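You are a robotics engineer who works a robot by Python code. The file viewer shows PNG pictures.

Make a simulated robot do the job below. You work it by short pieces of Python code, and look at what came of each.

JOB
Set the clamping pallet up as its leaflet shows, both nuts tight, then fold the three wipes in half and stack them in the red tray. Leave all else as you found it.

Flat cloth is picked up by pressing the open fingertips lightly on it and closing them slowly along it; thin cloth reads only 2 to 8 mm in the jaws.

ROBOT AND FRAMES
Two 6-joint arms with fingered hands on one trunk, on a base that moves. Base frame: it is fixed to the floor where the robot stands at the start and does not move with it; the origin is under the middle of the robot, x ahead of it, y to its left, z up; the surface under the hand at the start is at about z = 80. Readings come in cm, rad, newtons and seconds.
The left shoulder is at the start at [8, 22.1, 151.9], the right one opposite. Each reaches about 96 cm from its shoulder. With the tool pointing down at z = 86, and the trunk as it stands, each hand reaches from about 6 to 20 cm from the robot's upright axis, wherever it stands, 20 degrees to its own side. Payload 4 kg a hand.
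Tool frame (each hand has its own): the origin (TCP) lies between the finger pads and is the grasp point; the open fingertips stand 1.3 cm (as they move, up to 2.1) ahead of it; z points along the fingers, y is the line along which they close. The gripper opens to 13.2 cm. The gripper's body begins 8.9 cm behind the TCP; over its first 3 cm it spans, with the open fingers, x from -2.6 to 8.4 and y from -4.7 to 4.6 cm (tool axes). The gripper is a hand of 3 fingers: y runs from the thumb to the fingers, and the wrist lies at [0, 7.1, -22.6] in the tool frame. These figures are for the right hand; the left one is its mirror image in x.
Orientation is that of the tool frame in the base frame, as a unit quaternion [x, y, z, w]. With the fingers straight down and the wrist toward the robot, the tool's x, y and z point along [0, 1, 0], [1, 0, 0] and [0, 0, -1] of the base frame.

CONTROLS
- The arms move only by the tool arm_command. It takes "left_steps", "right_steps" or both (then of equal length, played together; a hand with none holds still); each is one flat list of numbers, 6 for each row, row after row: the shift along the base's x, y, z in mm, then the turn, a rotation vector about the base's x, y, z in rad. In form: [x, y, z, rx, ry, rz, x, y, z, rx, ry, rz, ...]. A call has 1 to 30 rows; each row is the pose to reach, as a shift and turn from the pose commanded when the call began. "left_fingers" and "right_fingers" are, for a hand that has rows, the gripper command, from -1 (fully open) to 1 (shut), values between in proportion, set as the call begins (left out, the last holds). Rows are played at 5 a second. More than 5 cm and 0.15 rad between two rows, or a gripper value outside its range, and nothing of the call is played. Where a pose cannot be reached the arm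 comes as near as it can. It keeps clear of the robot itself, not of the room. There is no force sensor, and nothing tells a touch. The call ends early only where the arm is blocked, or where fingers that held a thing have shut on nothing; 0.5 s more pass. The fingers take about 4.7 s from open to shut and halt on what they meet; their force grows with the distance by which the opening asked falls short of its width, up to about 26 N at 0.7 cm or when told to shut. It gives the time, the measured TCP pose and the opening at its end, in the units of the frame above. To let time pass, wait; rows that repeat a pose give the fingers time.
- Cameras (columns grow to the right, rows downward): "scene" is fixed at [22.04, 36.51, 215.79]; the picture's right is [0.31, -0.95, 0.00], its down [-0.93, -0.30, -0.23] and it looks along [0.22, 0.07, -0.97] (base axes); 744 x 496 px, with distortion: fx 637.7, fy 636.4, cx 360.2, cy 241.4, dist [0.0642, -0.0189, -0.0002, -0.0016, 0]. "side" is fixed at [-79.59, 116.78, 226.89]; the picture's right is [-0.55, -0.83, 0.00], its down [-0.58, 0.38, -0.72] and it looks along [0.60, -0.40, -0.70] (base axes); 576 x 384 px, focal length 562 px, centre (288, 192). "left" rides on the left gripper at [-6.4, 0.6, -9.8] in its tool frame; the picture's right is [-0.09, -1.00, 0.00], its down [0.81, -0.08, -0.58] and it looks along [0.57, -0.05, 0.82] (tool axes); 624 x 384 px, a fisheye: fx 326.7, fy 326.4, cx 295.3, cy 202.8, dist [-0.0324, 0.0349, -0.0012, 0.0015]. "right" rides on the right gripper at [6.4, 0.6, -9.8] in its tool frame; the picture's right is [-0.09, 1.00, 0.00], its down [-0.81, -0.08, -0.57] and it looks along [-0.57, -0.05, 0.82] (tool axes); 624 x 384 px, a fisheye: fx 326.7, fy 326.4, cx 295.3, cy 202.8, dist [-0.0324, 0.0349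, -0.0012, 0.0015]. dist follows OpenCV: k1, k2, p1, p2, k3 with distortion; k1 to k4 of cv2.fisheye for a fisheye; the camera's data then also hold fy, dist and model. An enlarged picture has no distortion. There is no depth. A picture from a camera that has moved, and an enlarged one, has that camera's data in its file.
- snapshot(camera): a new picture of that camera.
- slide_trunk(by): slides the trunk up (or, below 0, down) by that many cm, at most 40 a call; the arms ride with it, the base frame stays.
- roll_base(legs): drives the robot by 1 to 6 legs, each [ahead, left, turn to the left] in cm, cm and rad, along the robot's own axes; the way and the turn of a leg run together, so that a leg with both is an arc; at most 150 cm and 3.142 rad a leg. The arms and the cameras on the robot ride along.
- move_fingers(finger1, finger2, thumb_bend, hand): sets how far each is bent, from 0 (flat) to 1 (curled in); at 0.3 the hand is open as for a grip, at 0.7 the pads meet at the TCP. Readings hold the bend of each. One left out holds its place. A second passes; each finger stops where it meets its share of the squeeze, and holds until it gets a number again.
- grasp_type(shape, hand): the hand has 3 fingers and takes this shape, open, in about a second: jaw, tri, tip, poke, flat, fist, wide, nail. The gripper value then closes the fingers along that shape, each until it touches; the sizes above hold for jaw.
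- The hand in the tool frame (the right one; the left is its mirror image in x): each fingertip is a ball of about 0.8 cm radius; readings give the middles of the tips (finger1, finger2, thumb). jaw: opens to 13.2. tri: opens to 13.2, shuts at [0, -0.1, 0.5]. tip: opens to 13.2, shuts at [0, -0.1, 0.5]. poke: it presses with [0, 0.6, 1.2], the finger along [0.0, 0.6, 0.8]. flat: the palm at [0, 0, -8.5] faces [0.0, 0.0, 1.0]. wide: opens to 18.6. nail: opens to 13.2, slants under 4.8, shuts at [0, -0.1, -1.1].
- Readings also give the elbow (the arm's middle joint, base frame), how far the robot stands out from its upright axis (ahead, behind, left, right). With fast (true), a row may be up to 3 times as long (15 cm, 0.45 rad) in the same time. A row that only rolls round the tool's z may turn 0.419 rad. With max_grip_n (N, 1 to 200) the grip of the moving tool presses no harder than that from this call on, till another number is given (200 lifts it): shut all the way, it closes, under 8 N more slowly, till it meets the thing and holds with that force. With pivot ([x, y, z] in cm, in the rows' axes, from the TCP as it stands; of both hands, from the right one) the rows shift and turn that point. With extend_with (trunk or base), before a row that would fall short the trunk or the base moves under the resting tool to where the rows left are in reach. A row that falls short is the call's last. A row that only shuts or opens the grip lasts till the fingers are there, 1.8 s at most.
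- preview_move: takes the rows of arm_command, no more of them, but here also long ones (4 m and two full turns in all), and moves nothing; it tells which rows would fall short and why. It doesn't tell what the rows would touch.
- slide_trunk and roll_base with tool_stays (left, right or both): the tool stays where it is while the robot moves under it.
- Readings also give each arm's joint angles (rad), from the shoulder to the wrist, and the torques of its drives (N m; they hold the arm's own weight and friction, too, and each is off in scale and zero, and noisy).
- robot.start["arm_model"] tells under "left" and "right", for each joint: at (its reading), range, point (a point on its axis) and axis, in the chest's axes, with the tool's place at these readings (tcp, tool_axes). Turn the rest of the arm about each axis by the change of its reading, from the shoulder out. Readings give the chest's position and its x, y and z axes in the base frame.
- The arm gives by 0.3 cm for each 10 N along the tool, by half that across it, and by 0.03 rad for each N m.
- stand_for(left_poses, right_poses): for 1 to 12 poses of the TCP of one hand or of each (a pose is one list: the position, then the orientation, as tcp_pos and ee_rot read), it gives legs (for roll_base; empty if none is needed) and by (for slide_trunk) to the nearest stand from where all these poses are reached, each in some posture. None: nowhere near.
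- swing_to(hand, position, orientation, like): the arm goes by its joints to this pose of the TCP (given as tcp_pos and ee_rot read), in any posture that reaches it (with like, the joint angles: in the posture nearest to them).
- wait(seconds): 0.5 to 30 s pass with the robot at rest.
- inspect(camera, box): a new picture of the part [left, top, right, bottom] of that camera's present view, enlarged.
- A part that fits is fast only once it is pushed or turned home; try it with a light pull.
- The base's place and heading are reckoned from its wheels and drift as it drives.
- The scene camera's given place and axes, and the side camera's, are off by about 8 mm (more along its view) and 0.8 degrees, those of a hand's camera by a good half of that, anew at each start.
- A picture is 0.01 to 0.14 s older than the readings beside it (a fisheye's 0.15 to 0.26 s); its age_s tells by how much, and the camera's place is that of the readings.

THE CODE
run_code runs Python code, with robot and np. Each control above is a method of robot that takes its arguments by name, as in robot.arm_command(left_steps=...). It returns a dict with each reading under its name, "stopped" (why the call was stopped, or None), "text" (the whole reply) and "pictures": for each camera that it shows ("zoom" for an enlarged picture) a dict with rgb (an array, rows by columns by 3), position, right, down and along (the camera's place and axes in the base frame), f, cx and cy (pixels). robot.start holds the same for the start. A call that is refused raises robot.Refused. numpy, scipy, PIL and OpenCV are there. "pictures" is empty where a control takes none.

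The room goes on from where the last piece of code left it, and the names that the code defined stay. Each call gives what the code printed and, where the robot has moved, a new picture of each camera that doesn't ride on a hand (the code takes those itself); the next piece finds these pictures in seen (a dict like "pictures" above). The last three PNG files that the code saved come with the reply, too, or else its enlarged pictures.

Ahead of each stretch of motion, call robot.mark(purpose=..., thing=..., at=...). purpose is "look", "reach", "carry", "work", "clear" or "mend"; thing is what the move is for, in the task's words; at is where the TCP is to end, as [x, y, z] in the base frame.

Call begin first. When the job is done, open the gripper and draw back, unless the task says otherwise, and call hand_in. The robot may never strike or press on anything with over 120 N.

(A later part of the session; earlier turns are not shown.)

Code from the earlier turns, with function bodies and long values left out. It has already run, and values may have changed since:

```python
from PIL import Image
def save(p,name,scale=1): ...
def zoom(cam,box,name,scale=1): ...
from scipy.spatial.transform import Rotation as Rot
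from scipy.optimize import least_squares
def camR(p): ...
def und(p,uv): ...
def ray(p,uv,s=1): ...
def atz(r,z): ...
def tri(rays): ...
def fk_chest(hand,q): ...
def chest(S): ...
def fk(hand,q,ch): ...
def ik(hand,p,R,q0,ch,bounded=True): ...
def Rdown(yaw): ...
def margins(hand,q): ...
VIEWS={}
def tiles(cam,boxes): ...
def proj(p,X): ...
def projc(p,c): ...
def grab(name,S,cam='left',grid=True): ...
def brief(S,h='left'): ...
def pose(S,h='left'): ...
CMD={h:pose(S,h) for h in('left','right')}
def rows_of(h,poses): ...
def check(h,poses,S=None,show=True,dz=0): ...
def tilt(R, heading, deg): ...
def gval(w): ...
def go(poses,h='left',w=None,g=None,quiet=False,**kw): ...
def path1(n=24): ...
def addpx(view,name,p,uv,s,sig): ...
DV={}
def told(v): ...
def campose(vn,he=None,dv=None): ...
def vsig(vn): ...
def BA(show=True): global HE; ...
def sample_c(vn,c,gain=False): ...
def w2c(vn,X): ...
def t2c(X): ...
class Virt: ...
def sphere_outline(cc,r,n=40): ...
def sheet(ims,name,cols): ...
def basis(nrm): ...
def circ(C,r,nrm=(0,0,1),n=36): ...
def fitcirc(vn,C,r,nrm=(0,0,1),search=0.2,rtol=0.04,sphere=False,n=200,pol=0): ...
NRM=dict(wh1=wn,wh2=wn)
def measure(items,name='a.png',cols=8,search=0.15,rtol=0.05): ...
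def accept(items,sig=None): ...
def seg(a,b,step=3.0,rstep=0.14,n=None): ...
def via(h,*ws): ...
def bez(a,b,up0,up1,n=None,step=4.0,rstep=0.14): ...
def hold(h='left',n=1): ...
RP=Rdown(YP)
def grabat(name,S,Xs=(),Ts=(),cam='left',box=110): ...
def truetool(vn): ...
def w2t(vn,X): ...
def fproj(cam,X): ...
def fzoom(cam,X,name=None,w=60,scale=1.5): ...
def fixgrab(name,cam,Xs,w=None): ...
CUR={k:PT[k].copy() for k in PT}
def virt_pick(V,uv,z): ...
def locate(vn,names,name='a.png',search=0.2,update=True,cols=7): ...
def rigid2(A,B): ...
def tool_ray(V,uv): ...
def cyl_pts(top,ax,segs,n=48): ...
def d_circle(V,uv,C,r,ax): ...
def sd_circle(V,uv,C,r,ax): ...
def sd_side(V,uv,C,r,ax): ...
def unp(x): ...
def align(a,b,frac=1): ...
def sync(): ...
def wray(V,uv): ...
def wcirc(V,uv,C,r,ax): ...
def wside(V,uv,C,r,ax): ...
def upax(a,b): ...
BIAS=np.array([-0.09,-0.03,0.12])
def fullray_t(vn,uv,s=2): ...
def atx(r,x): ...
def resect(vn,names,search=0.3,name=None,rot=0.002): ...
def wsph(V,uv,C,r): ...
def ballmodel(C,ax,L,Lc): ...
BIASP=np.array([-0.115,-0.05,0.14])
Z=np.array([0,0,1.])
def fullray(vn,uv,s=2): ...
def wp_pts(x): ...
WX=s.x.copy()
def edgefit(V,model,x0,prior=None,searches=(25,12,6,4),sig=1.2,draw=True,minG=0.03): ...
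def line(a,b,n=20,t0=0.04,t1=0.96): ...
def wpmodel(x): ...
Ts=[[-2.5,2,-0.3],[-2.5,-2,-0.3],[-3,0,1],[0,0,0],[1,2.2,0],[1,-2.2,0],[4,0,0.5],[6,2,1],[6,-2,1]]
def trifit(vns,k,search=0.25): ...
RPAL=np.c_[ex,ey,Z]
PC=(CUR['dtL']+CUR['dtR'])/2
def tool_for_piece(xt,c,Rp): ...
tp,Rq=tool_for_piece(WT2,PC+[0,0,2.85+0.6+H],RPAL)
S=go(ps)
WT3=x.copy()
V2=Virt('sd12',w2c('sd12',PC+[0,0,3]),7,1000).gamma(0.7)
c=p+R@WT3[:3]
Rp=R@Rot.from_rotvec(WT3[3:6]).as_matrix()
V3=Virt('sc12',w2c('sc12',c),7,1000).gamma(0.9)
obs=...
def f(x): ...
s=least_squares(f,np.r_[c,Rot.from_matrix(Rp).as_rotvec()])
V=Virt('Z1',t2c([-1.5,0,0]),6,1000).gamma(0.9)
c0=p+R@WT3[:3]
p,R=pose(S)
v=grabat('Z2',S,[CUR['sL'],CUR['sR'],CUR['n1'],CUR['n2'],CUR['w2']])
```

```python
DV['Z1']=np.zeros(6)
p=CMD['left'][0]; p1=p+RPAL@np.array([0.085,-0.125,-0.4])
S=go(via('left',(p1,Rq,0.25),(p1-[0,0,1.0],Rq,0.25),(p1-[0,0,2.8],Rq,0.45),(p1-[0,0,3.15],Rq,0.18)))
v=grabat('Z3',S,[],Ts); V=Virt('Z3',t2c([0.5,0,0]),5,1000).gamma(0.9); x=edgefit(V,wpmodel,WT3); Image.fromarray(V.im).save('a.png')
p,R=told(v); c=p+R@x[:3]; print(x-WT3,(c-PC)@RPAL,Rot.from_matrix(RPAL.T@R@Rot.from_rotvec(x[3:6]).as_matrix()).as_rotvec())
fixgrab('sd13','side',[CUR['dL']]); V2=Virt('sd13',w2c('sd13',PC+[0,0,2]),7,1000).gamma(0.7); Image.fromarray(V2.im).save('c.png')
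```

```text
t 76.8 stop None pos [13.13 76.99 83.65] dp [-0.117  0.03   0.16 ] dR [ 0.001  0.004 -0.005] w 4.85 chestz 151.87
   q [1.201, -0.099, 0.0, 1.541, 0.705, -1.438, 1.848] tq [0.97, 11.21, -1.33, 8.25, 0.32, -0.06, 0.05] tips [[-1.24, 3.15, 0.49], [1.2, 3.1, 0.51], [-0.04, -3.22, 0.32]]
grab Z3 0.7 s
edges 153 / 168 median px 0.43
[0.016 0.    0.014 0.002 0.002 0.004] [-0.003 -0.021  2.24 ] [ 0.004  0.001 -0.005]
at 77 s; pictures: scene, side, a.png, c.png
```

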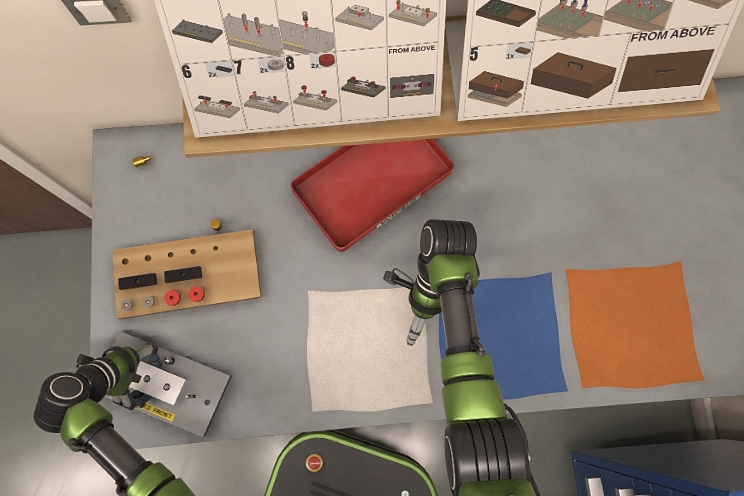

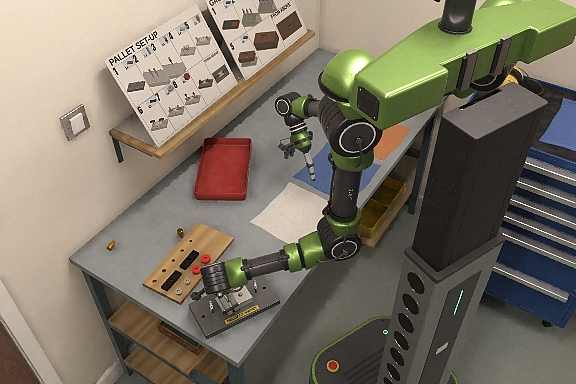

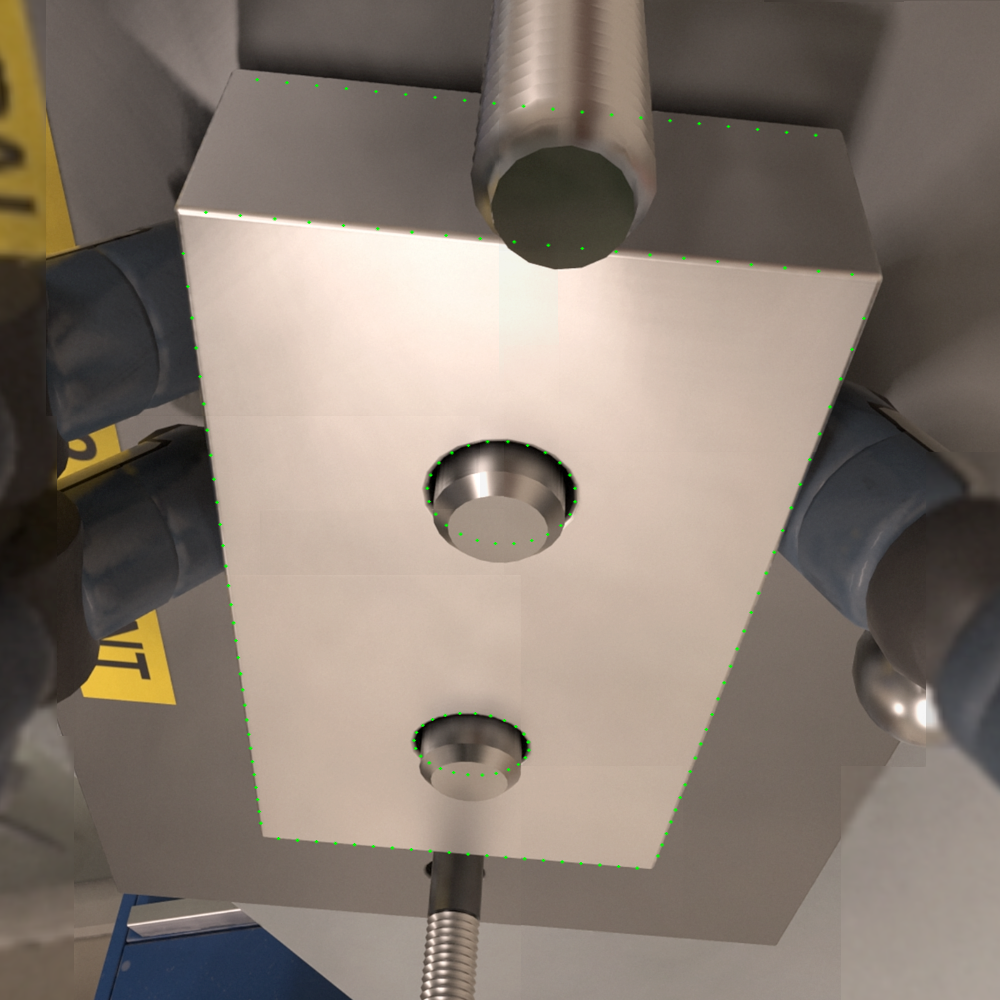

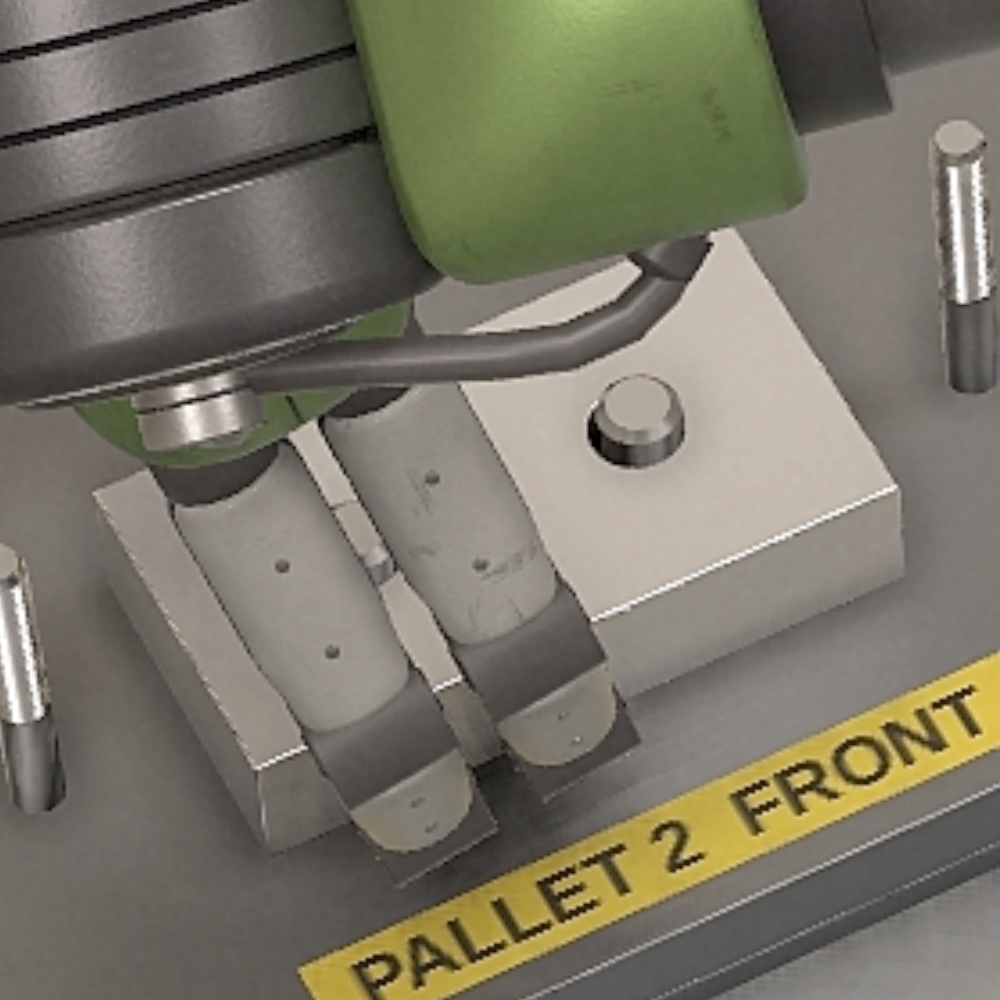

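```python
robot.mark(purpose='clear',thing='workpiece',at=list(CMD['left'][0]+[0,0,3]))
S=go([(CMD['left'][0]+[0,0,-0.05],Rq)]*2,w=6.4)
p=CMD['left'][0]
CUR['br2']=locate('sc1',['br2'],None)['br2']
ps=via('left',(p-1.2*Rq[:,2],Rq,1.2),(p-3.4*Rq[:,2],Rq,2.2))
tgt=CUR['br2']-[0,0,0.72]-RP@np.array([0,0.2,0.47])-BIAS
ps+=bez(ps[-1],(tgt+[0,0,2.6],RP),[2,0,3],3,step=3.8)
print(robot.preview_move(left_steps=rows_of('left',ps+seg(ps[-1],(tgt,RP),0.8)))['text'])
robot.mark(purpose='reach',thing='standing brass post',at=list(tgt))
S=go(ps); TG=tgt
v=grabat('AA',S,[CUR['br2'],CUR['br2']-[0,0,2.5],CUR['bh4'],CUR['bh5']]); save(v['full'],'a.png',2)
fixgrab('sc14','scene',[PC,CUR['br2'],[54,98,81]]); fixgrab('sd14','side',[PC,CUR['br2'],[54,98,81]])
V2=Virt('sd14',w2c('sd14',PC+[0,0,2]),8,900).gamma(0.7); Image.fromarray(V2.im).save('b.png')
```

```text
t 78.4 stop None pos [13.16 76.96 83.63] dp [-0.087 -0.     0.19 ] dR [-0.001  0.006 -0.005] w 6.53 chestz 151.86
   q [1.197, -0.098, 0.0, 1.538, 0.703, -1.438, 1.852] tq [1.69, 8.79, -1.29, 6.63, 0.18, -0.1, -0.05] tips [[-1.2, 4.18, 0.5], [1.19, 3.98, 0.51], [-0.01, -4.12, 0.4]]
sc1 br2 [47.458 76.131 83.648] r 0.952 moved [ 0.005 -0.02   0.   ]
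every row is in reach
left fingertips at the last pose, as now bent (base frame): [[43.5, 77.6, 82.9], [43.6, 75.2, 82.9], [51.7, 75.8, 83.0]]
t 82.6 stop None pos [47.64 76.16 85.96] dp [-0.107  0.012  0.082] dR [ 0.     0.003 -0.004] w 6.44 chestz 151.86
   q [0.513, 0.456, 0.0, 0.899, 0.508, -0.81, 2.307] tq [0.49, 25.69, -1.32, 7.35, 0.19, 0.25, -0.05] tips [[-1.22, 3.94, 0.57], [1.19, 3.98, 0.51], [-0.01, -4.12, 0.4]]
grab AA 0.8 s
at 83 s; pictures: scene, side, a.png, b.png
```

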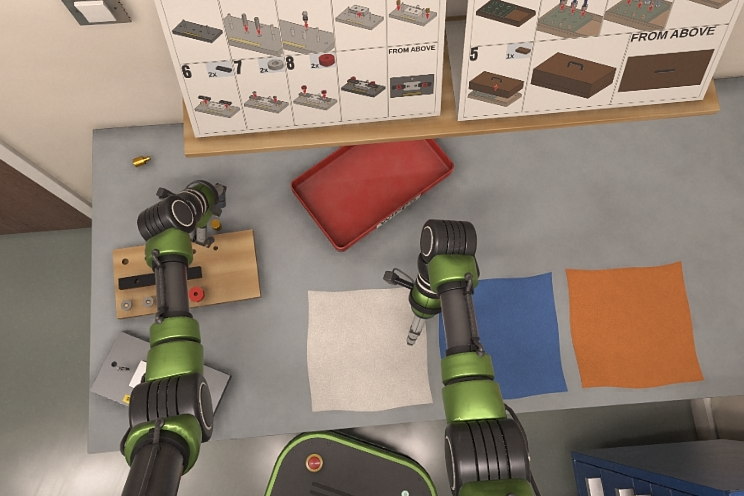

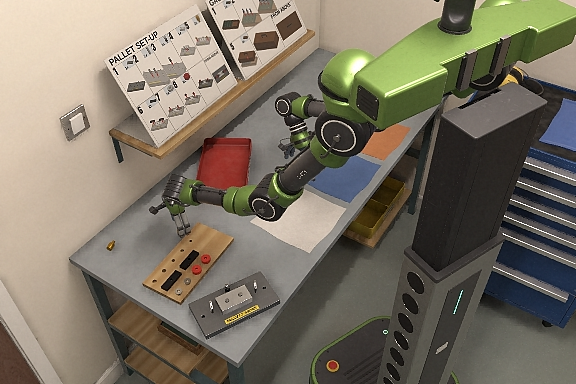

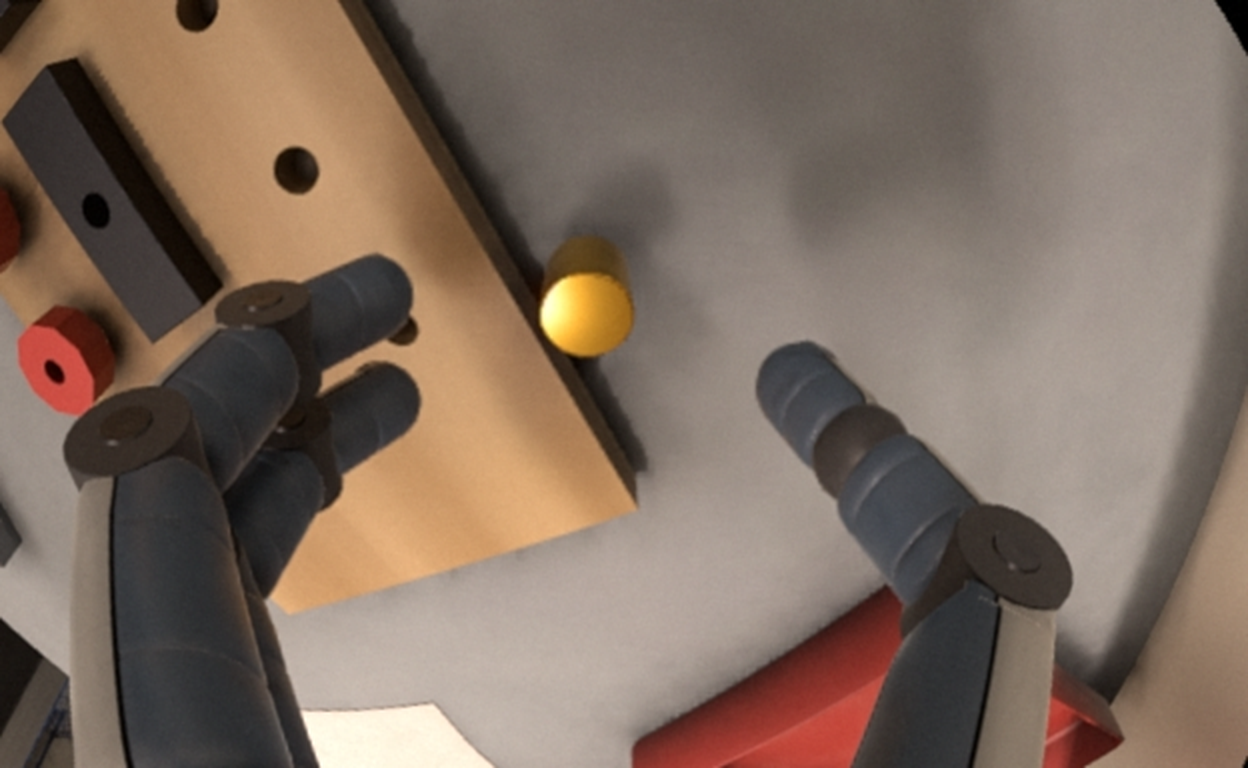

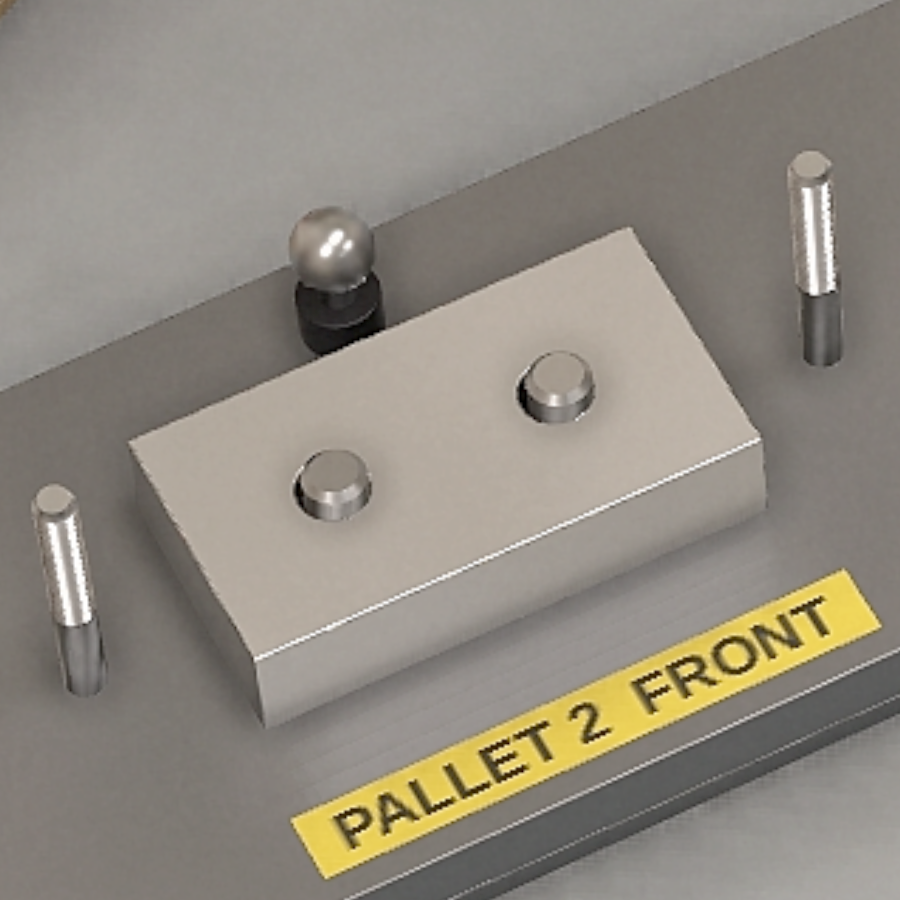

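```python
o=locate('sc14',['br2'],None,update=False)
TG=o['br2']-[0,0,0.72]-RP@np.array([0,0.2,0.47])-np.array([-0.11,0.0,0.11])
S=go(seg(CMD['left'],(TG,RP),n=6),w=2.9)
v=grabat('AB',S,[CUR['br2']]); print('in tool',w2t('AB',o['br2'])); o2=locate('AB',['br2'],None,update=False); print(w2t('AB',o2['br2']))
S=go(hold(n=3),g=1,max_grip_n=7)
v=grabat('AC',S,[CUR['br2']]); V=Virt('AC',t2c([0,0,1.2]),2.8,800).gamma(0.7); Image.fromarray(V.im).save('a.png'); print(S['left_bend'])
```

```text
sc14 br2 [47.475 76.14  83.648] r 0.980 moved [0.017 0.01  0.   ]
t 84.4 stop None pos [47.7  76.11 83.39] dp [-0.085 -0.018  0.102] dR [ 0.     0.003 -0.004] w 2.94 chestz 151.86
   q [0.511, 0.501, 0.0, 0.744, 0.565, -0.714, 2.227] tq [0.98, 25.13, -1.32, 7.52, 0.14, 0.17, 0.01] tips [[-1.21, 2.17, 0.55], [1.16, 2.22, 0.48], [0.07, -2.37, 0.39]]
grab AB 0.6 s
in tool [-0.1    0.146 -0.267]
AB br2 [47.499 76.154 83.648] r 0.971 moved [0.041 0.024 0.   ]
[-0.116  0.123 -0.267]
t 87.2 stop None pos [47.69 76.11 83.36] dp [-0.095 -0.018  0.072] dR [ 0.     0.003 -0.004] w 1.29 chestz 151.86
   q [0.511, 0.501, 0.0, 0.744, 0.567, -0.714, 2.227] tq [0.96, 26.45, -1.3, 7.53, 0.13, 0.21, -0.01] tips [[-1.21, 1.32, 0.53], [1.17, 1.13, 0.45], [0.03, -1.57, 0.34]]
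grab AC 0.6 s
[0.67, 0.68, 0.65]
at 87 s; pictures: scene, side, a.png
```

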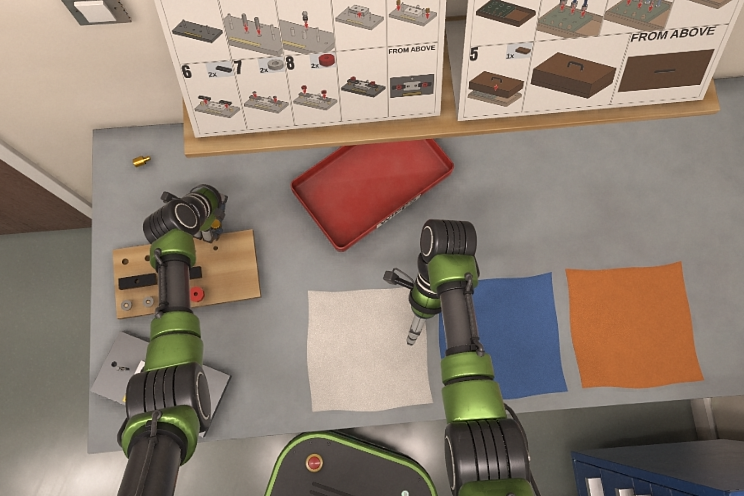

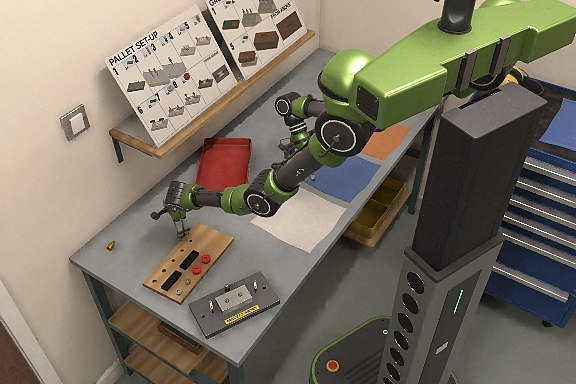

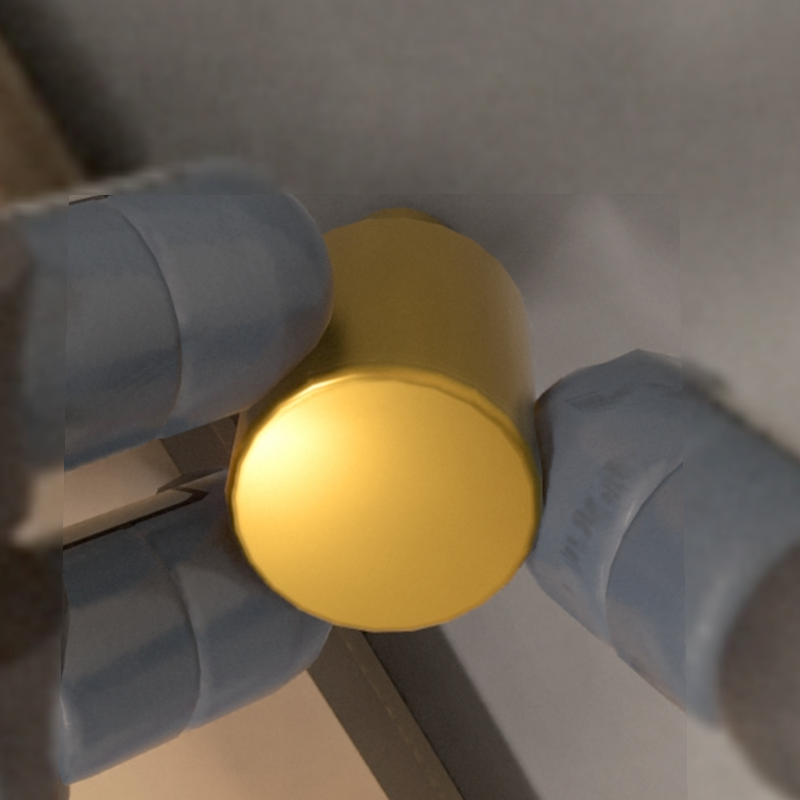

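```python
ZT=80.1
c=atz(fullray('sc14',(141,161),1),ZT+1); print(c)
fixgrab('sc15','scene',[c]); fixgrab('sd15','side',[c])
V3=Virt('sc15',w2c('sc15',c),3,700).gamma(0.8); V2=Virt('sd15',w2c('sd15',c),3,700).gamma(0.8); sheet([V3.im,V2.im],'b.png',2)
def arc(C,r,ax,a0,a1,n=16,ref=(-1,0,0)):
    ax=np.array(ax)/np.linalg.norm(ax); e=np.array(ref,float); e=e-ax*(e@ax); e/=np.linalg.norm(e); g=np.cross(ax,e); t=np.radians(np.linspace(a0,a1,n))
    return np.array(C)+r*(np.outer(np.cos(t),e)+np.outer(np.sin(t),g))
def postmodel(x):
    C=x[:3]; ax=upax(x[3],x[4])
    return [t2c(a) for a in (arc(C+0.04*ax,1.0,ax,100,260,24),arc(C+0.03*ax,.99,ax,-60,60,12),arc(C+2.08*ax,1.0,ax,-20,80,14),arc(C+3.43*ax,.5,ax,-20,20,5))]
v=grabat('AC',S,[],[[0,0,0],[0,0,2.5]]); V=Virt('AC',t2c([0,0,1.2]),2.8,800).gamma(0.7)
x=edgefit(V,postmodel,[-0.1,0.12,-0.3,0,0],prior=lambda y:[(y[2]+0.32)/0.08],searches=(14,8,5,4)); Image.fromarray(V.im).save('a.png'); print(x,'end',x[:3]+3.5*upax(*x[3:5])); PX=x.copy()
```

```text
[56.305 97.429 81.1  ]
grab AC 0.4 s
edges 54 / 55 median px 0.94
[-0.077  0.082 -0.303 -0.028 -0.005] end [-0.176  0.066  3.196]
at 87 s; pictures: b.png, a.png
```

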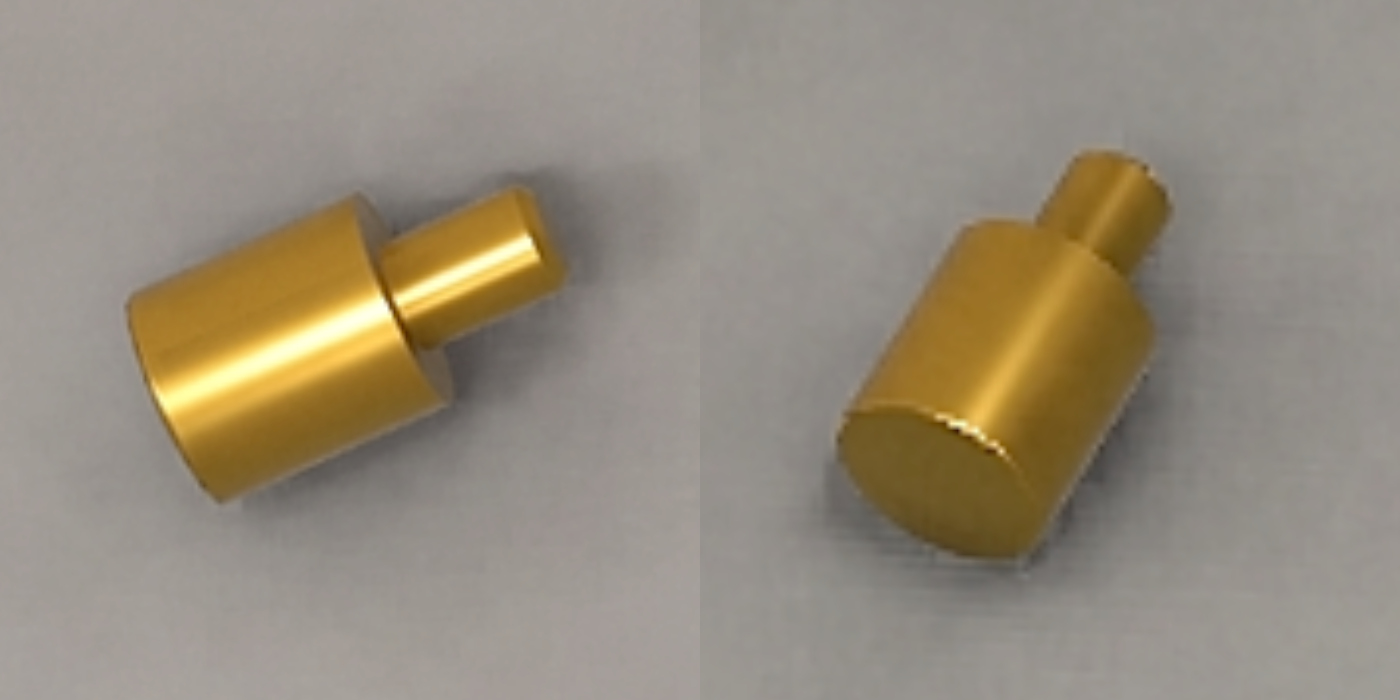

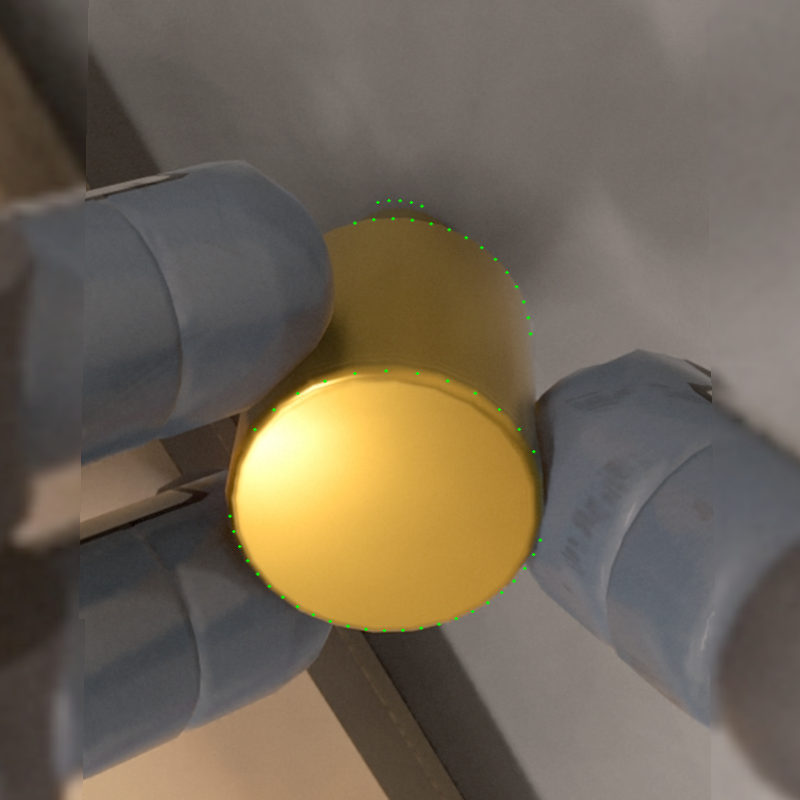

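```python
def f(x):
    T=x[:3]; u=np.array([np.cos(x[3]),np.sin(x[3]),0]); Lb,Lc,Lt,rb,rs=x[4:9]
    def cdist(V,uv,C,r):
        q=V.px(w2c(V.vn,circ(C,r,u,720))); return np.array([np.min(np.linalg.norm(q-np.array(a),axis=1)) for a in uv])/2.5
    return np.r_[wside(V3,[(150,287),(345,202),(240,494),(435,408)],T,rb,u)/.02,wside(V3,[(400,236),(500,193),(440,342),(550,294)],T,rs,u)/.02,
      cdist(V3,[(127,315),(148,388),(183,455)],T,rb-.03),cdist(V3,[(372,270),(395,315),(425,372),(385,228),(452,375)],T+Lb*u,rb),cdist(V3,[(530,240),(545,270),(517,205)],T+Lc*u,rs),cdist(V3,[(535,197),(555,230),(568,265)],T+Lt*u,rs-.1),
      wside(V2,[(160,392),(245,250),(345,540),(440,370)],T,rb,u)/.03,wside(V2,[(342,212),(368,172),(438,266),(462,228)],T,rs,u)/.03,
      cdist(V2,[(138,440),(175,505),(250,550),(320,556),(245,418),(190,402)],T,rb-.02),cdist(V2,[(300,220),(370,238),(430,278)],T+Lb*u,rb),cdist(V2,[(400,151),(440,163),(468,198)],T+Lc*u,rs)]
s=least_squares(f,[55.6,98.6,81.1,-0.9,2.1,3.4,3.5,1,.5]); print(s.cost,s.x,np.degrees(s.x[3])); BR1=s.x.copy()
LB,LC,LT=s.x[4:7]
def postmodel(x):
    C=x[:3]; ax=upax(x[3],x[4])
    return [t2c(a) for a in (arc(C+0.04*ax,1.0,ax,100,260,24),arc(C+0.03*ax,.99,ax,-60,60,12),arc(C+(LB-.02)*ax,1.0,ax,-20,80,14),arc(C+LC*ax,.5,ax,-20,20,5))]
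V.gamma(0.7); x=edgefit(V,postmodel,[-0.1,0.12,-0.3,0,0],prior=lambda y:[(y[2]+0.32)/0.08],searches=(10,6,5,4)); Image.fromarray(V.im).save('a.png'); print(x,'end',x[:3]+LT*upax(*x[3:5])); PX=x.copy()
```

```text
10.944856723047463 [55.45  98.799 81.061 -0.847  2.184  3.459  3.635  0.981  0.482] -48.525210655613115
edges 55 / 55 median px 0.7
[-0.036  0.081 -0.236 -0.011 -0.011] end [-0.075  0.041  3.398]
at 87 s; pictures: a.png
```

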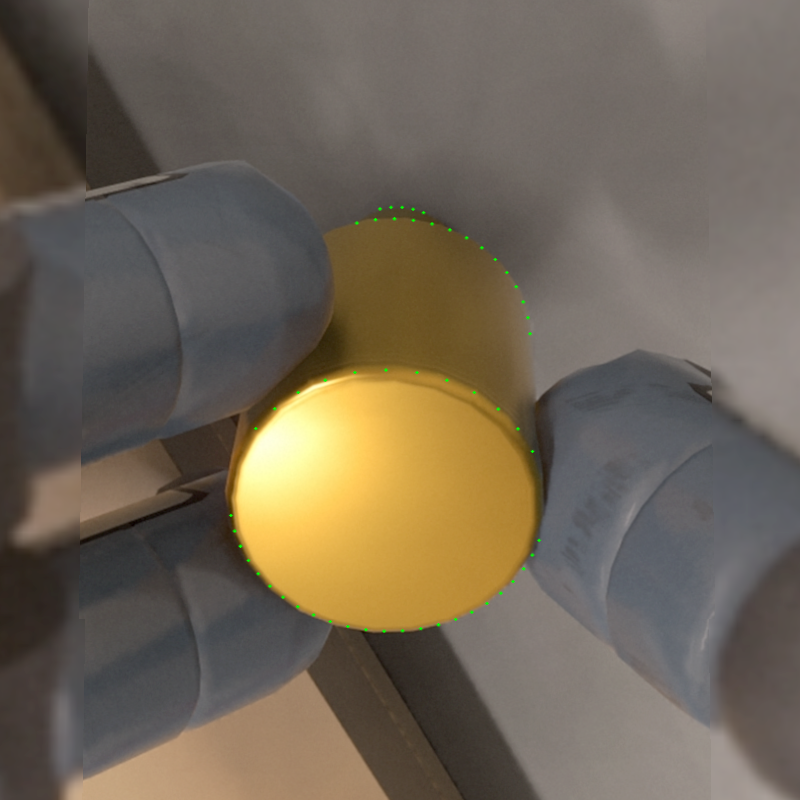

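```python
endt=PX[:3]+3.6*upax(*PX[3:5]); Rr=align(RP@upax(*PX[3:5]),[0,0,-1],0.7)@RP
tgt=CUR['hL']+[0,0,0.7]-Rr@endt-BIASP
p=CMD['left'][0]
ps=via('left',(p+[0,0,0.6],RP,0.6),(p+[0,0,2.2],RP,1.6))
ps+=bez(ps[-1],(tgt+[0,0,1.0],Rr),5.5,[0.5,1.2,6.5],step=3.6); ps+=seg(ps[-1],(tgt,Rr),n=2)+[(tgt,Rr)]
for p,R in ps: print(p+R@endt,end=' ')
robot.mark(purpose='carry',thing='first brass post',at=list(tgt-[0,0,2.1]))
S=go(ps)
v=grabat('AD',S,[CUR['hL'],CUR['sL'],CUR['dtL']],[[0,0,0],[0,0,2.5]]); V=Virt('AD',t2c([0,0,1.6]),2.8,800).gamma(0.7)
x=edgefit(V,postmodel,PX,prior=lambda y:[(y[2]-PX[2])/0.05],searches=(10,6,5,4)); PX=x.copy(); endt=PX[:3]+3.6*upax(*PX[3:5])
V.dots(w2c('AD',circ(CUR['hL'],.56)),(255,0,0)); Image.fromarray(V.im).save('a.png')
p,R=told(v); print(x,'end-hole',p+R@endt-CUR['hL'],'axis',R@upax(*PX[3:5]))
fixgrab('sd16','side',[CUR['hL']]); fixgrab('sc16','scene',[CUR['hL']]); ims=[]
for vn in('sd16','sc16'):
    V2=Virt(vn,w2c(vn,CUR['hL']+[0,0,1.5]),2.8,650).gamma(0.6); ax=R@upax(*PX[3:5]); C=p+R@PX[:3]
    V2.dots(w2c(vn,np.vstack([circ(C+LB*ax,1,ax),circ(C+LC*ax,.5,ax,24)]))); V2.dots(w2c(vn,circ(CUR['hL'],.56,n=24)),(255,0,0)); ims.append(V2.im)
sheet(ims,'b.png',2)
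```

```text
[47.748 76.204 80.524] [47.748 76.204 82.124] [47.613 76.245 82.72 ] [47.13  76.391 83.389] [46.198 76.674 84.098] [44.756 77.11  84.814] [42.787 77.702 85.503] [40.322 78.439 86.133] [37.438 79.294 86.67 ] [34.249 80.229 87.089] [30.897 81.198 87.364] [27.538 82.151 87.481] [24.329 83.039 87.429] [21.414 83.818 87.209] [18.907 84.454 86.831] [16.887 84.927 86.316] [15.389 85.229 85.693] [14.399 85.371 85.001] [13.858 85.379 84.288] [13.67  85.292 83.605] [13.67  85.292 83.105] [13.67  85.292 82.605] [13.67  85.292 82.605] t 92.1 stop None pos [13.61 85.22 86.12] dp [-0.124 -0.018  0.152] dR [ 0.003 -0.001 -0.003] w 1.22 chestz 151.86
   q [1.243, -0.023, 0.0, 1.546, 0.682, -1.37, 1.744] tq [1.5, 13.8, -1.3, 7.63, 0.33, 0.08, -0.06] tips [[-1.31, 1.34, 0.47], [1.17, 1.13, 0.45], [0.03, -1.6, 0.46]]
grab AD 0.6 s
edges 54 / 55 median px 0.63
[ 0.009  0.093 -0.143 -0.01  -0.008] end-hole [-0.135 -0.083  0.608] axis [-0.001  0.007 -1.   ]
at 92 s; pictures: scene, side, a.png, b.png
```

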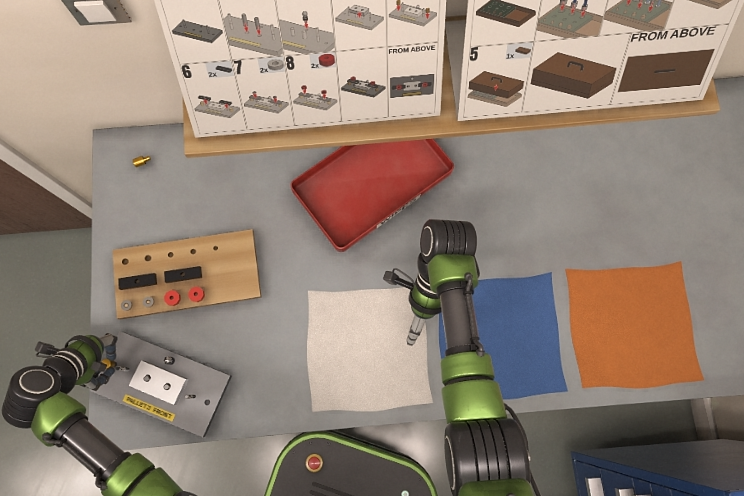

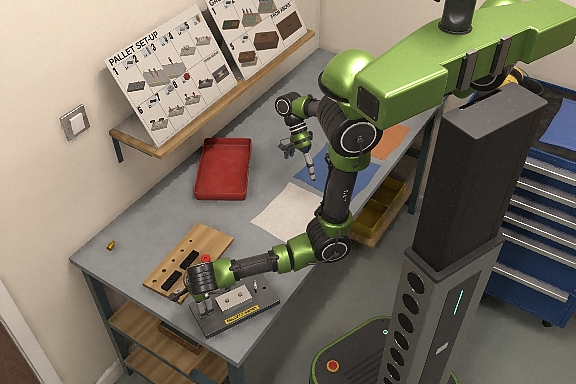

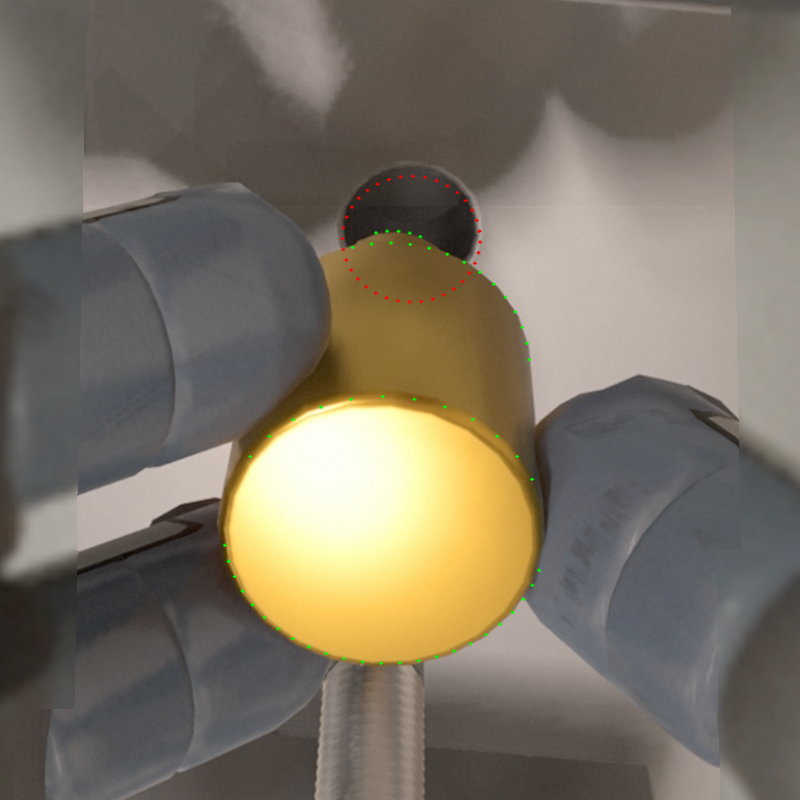

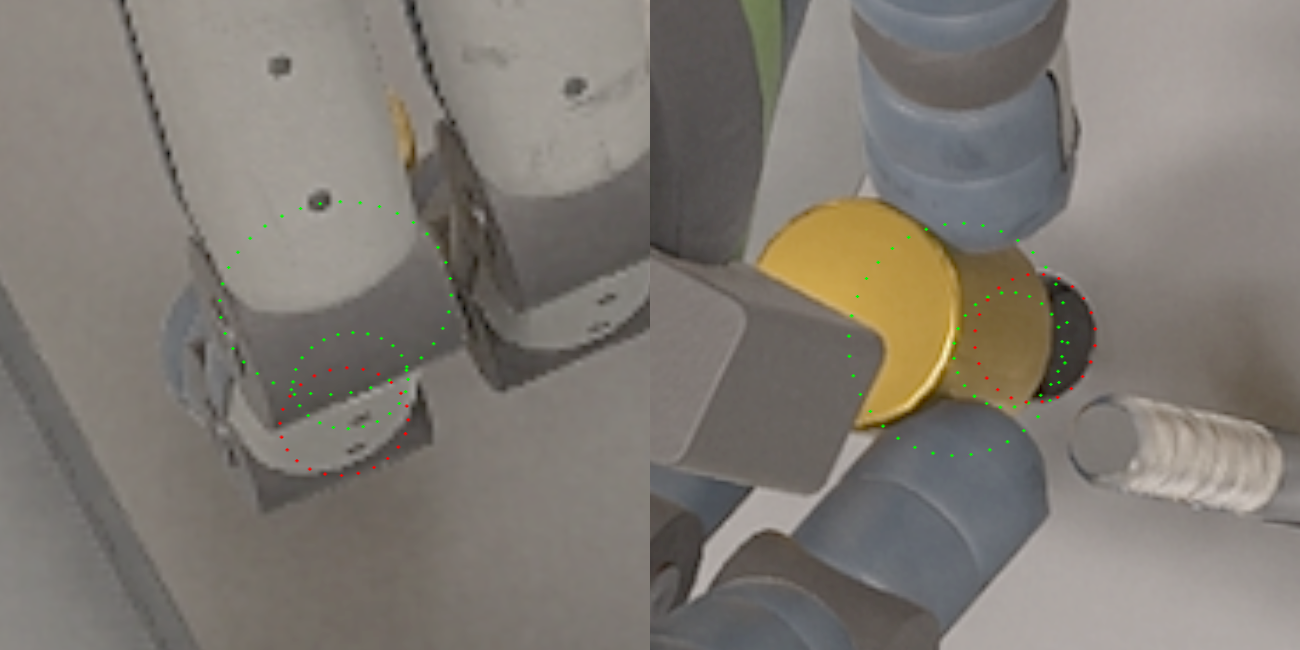

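```python
Vs=Virt('sc16',w2c('sc16',CUR['hL']+[0,0,1.5]),2.8,650).gamma(0.6)
hp=[(224,545),(250,608),(310,652),(380,664),(460,648),(520,603),(541,555)]; hb=[(330,255),(465,262),(505,297),(527,345)]; hs=[(380,233),(398,231),(415,234)]
hh=[(343,215),(360,180),(410,165),(455,180),(477,215),(474,250)]
def f(x):
    C=x[:3]; ax=-upax(x[3],x[4]); DV['AD']=np.r_[x[5:8],0,0,0]
    return np.r_[wcirc(V,hp,C+.04*ax,.99,ax)/.01,wcirc(V,hb,C+(LB-.02)*ax,.99,ax)/.01,wcirc(V,hs,C+LC*ax,.49,ax)/.015,wcirc(V,hh,CUR['hL'],.56,Z)/.012,
      wcirc(Vs,[(108,265),(150,215),(210,198),(265,220),(305,275),(308,330),(285,390),(230,427)],C+.03*ax,.99,ax)/.02,wcirc(Vs,[(370,250),(398,295),(400,350),(385,398)],C+(LB-.02)*ax,.99,ax)/.02,x[5:8]/0.07]
p,R=told(v); s=least_squares(f,np.r_[p+R@PX[:3],0,0,0,0,0]); f(s.x); C=s.x[:3]; ax=-upax(*s.x[3:5]); print(s.cost,s.x,'end-hole',C+3.6*ax-CUR['hL'],'tool',w2t('AD',C),w2t('AD',C+3.6*ax)); E_=C+3.6*ax-CUR['hL']
```

```text
13.14837861576335 [13.421 85.198 86.525 -0.007  0.009  0.012 -0.062  0.089] end-hole [-0.11  -0.077  0.88 ] tool [-0.116  0.119 -0.326] [-0.097  0.058  3.273]
at 92 s; pictures: none, as the robot has not moved
```

```python
p=CMD['left'][0]; p1=p+[0.115,0.075,-0.25]
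S=go(via('left',(p1,Rr,0.2),(p1-[0,0,2.05],Rr,0.3)))
v=grabat('AE',S,[CUR['hL']],[[0,0,0]]); V=Virt('AE',t2c([0,0,1.2]),2.8,800).gamma(0.7); Image.fromarray(V.im).save('a.png')
C,r,_=fitcirc('AE',CUR['hL']+[0,0,LB],0.97,search=0.3); print(C-CUR['hL'],r,w2t('AE',C))
```

```text
t 94.9 stop None pos [13.7  85.27 83.91] dp [-0.149 -0.043  0.242] dR [ 0.003 -0.001 -0.004] w 1.22 chestz 151.86
   q [1.241, -0.009, 0.0, 1.464, 0.691, -1.316, 1.7] tq [0.49, 11.91, -1.31, 6.58, 0.11, 0.09, 0.02] tips [[-1.31, 1.34, 0.47], [1.17, 1.13, 0.45], [0.03, -1.6, 0.46]]
grab AE 0.6 s
[-0.067  0.031  2.184] 0.9315159801868981 [-0.075  0.129 -0.337]
at 95 s; pictures: scene, side, a.png
```

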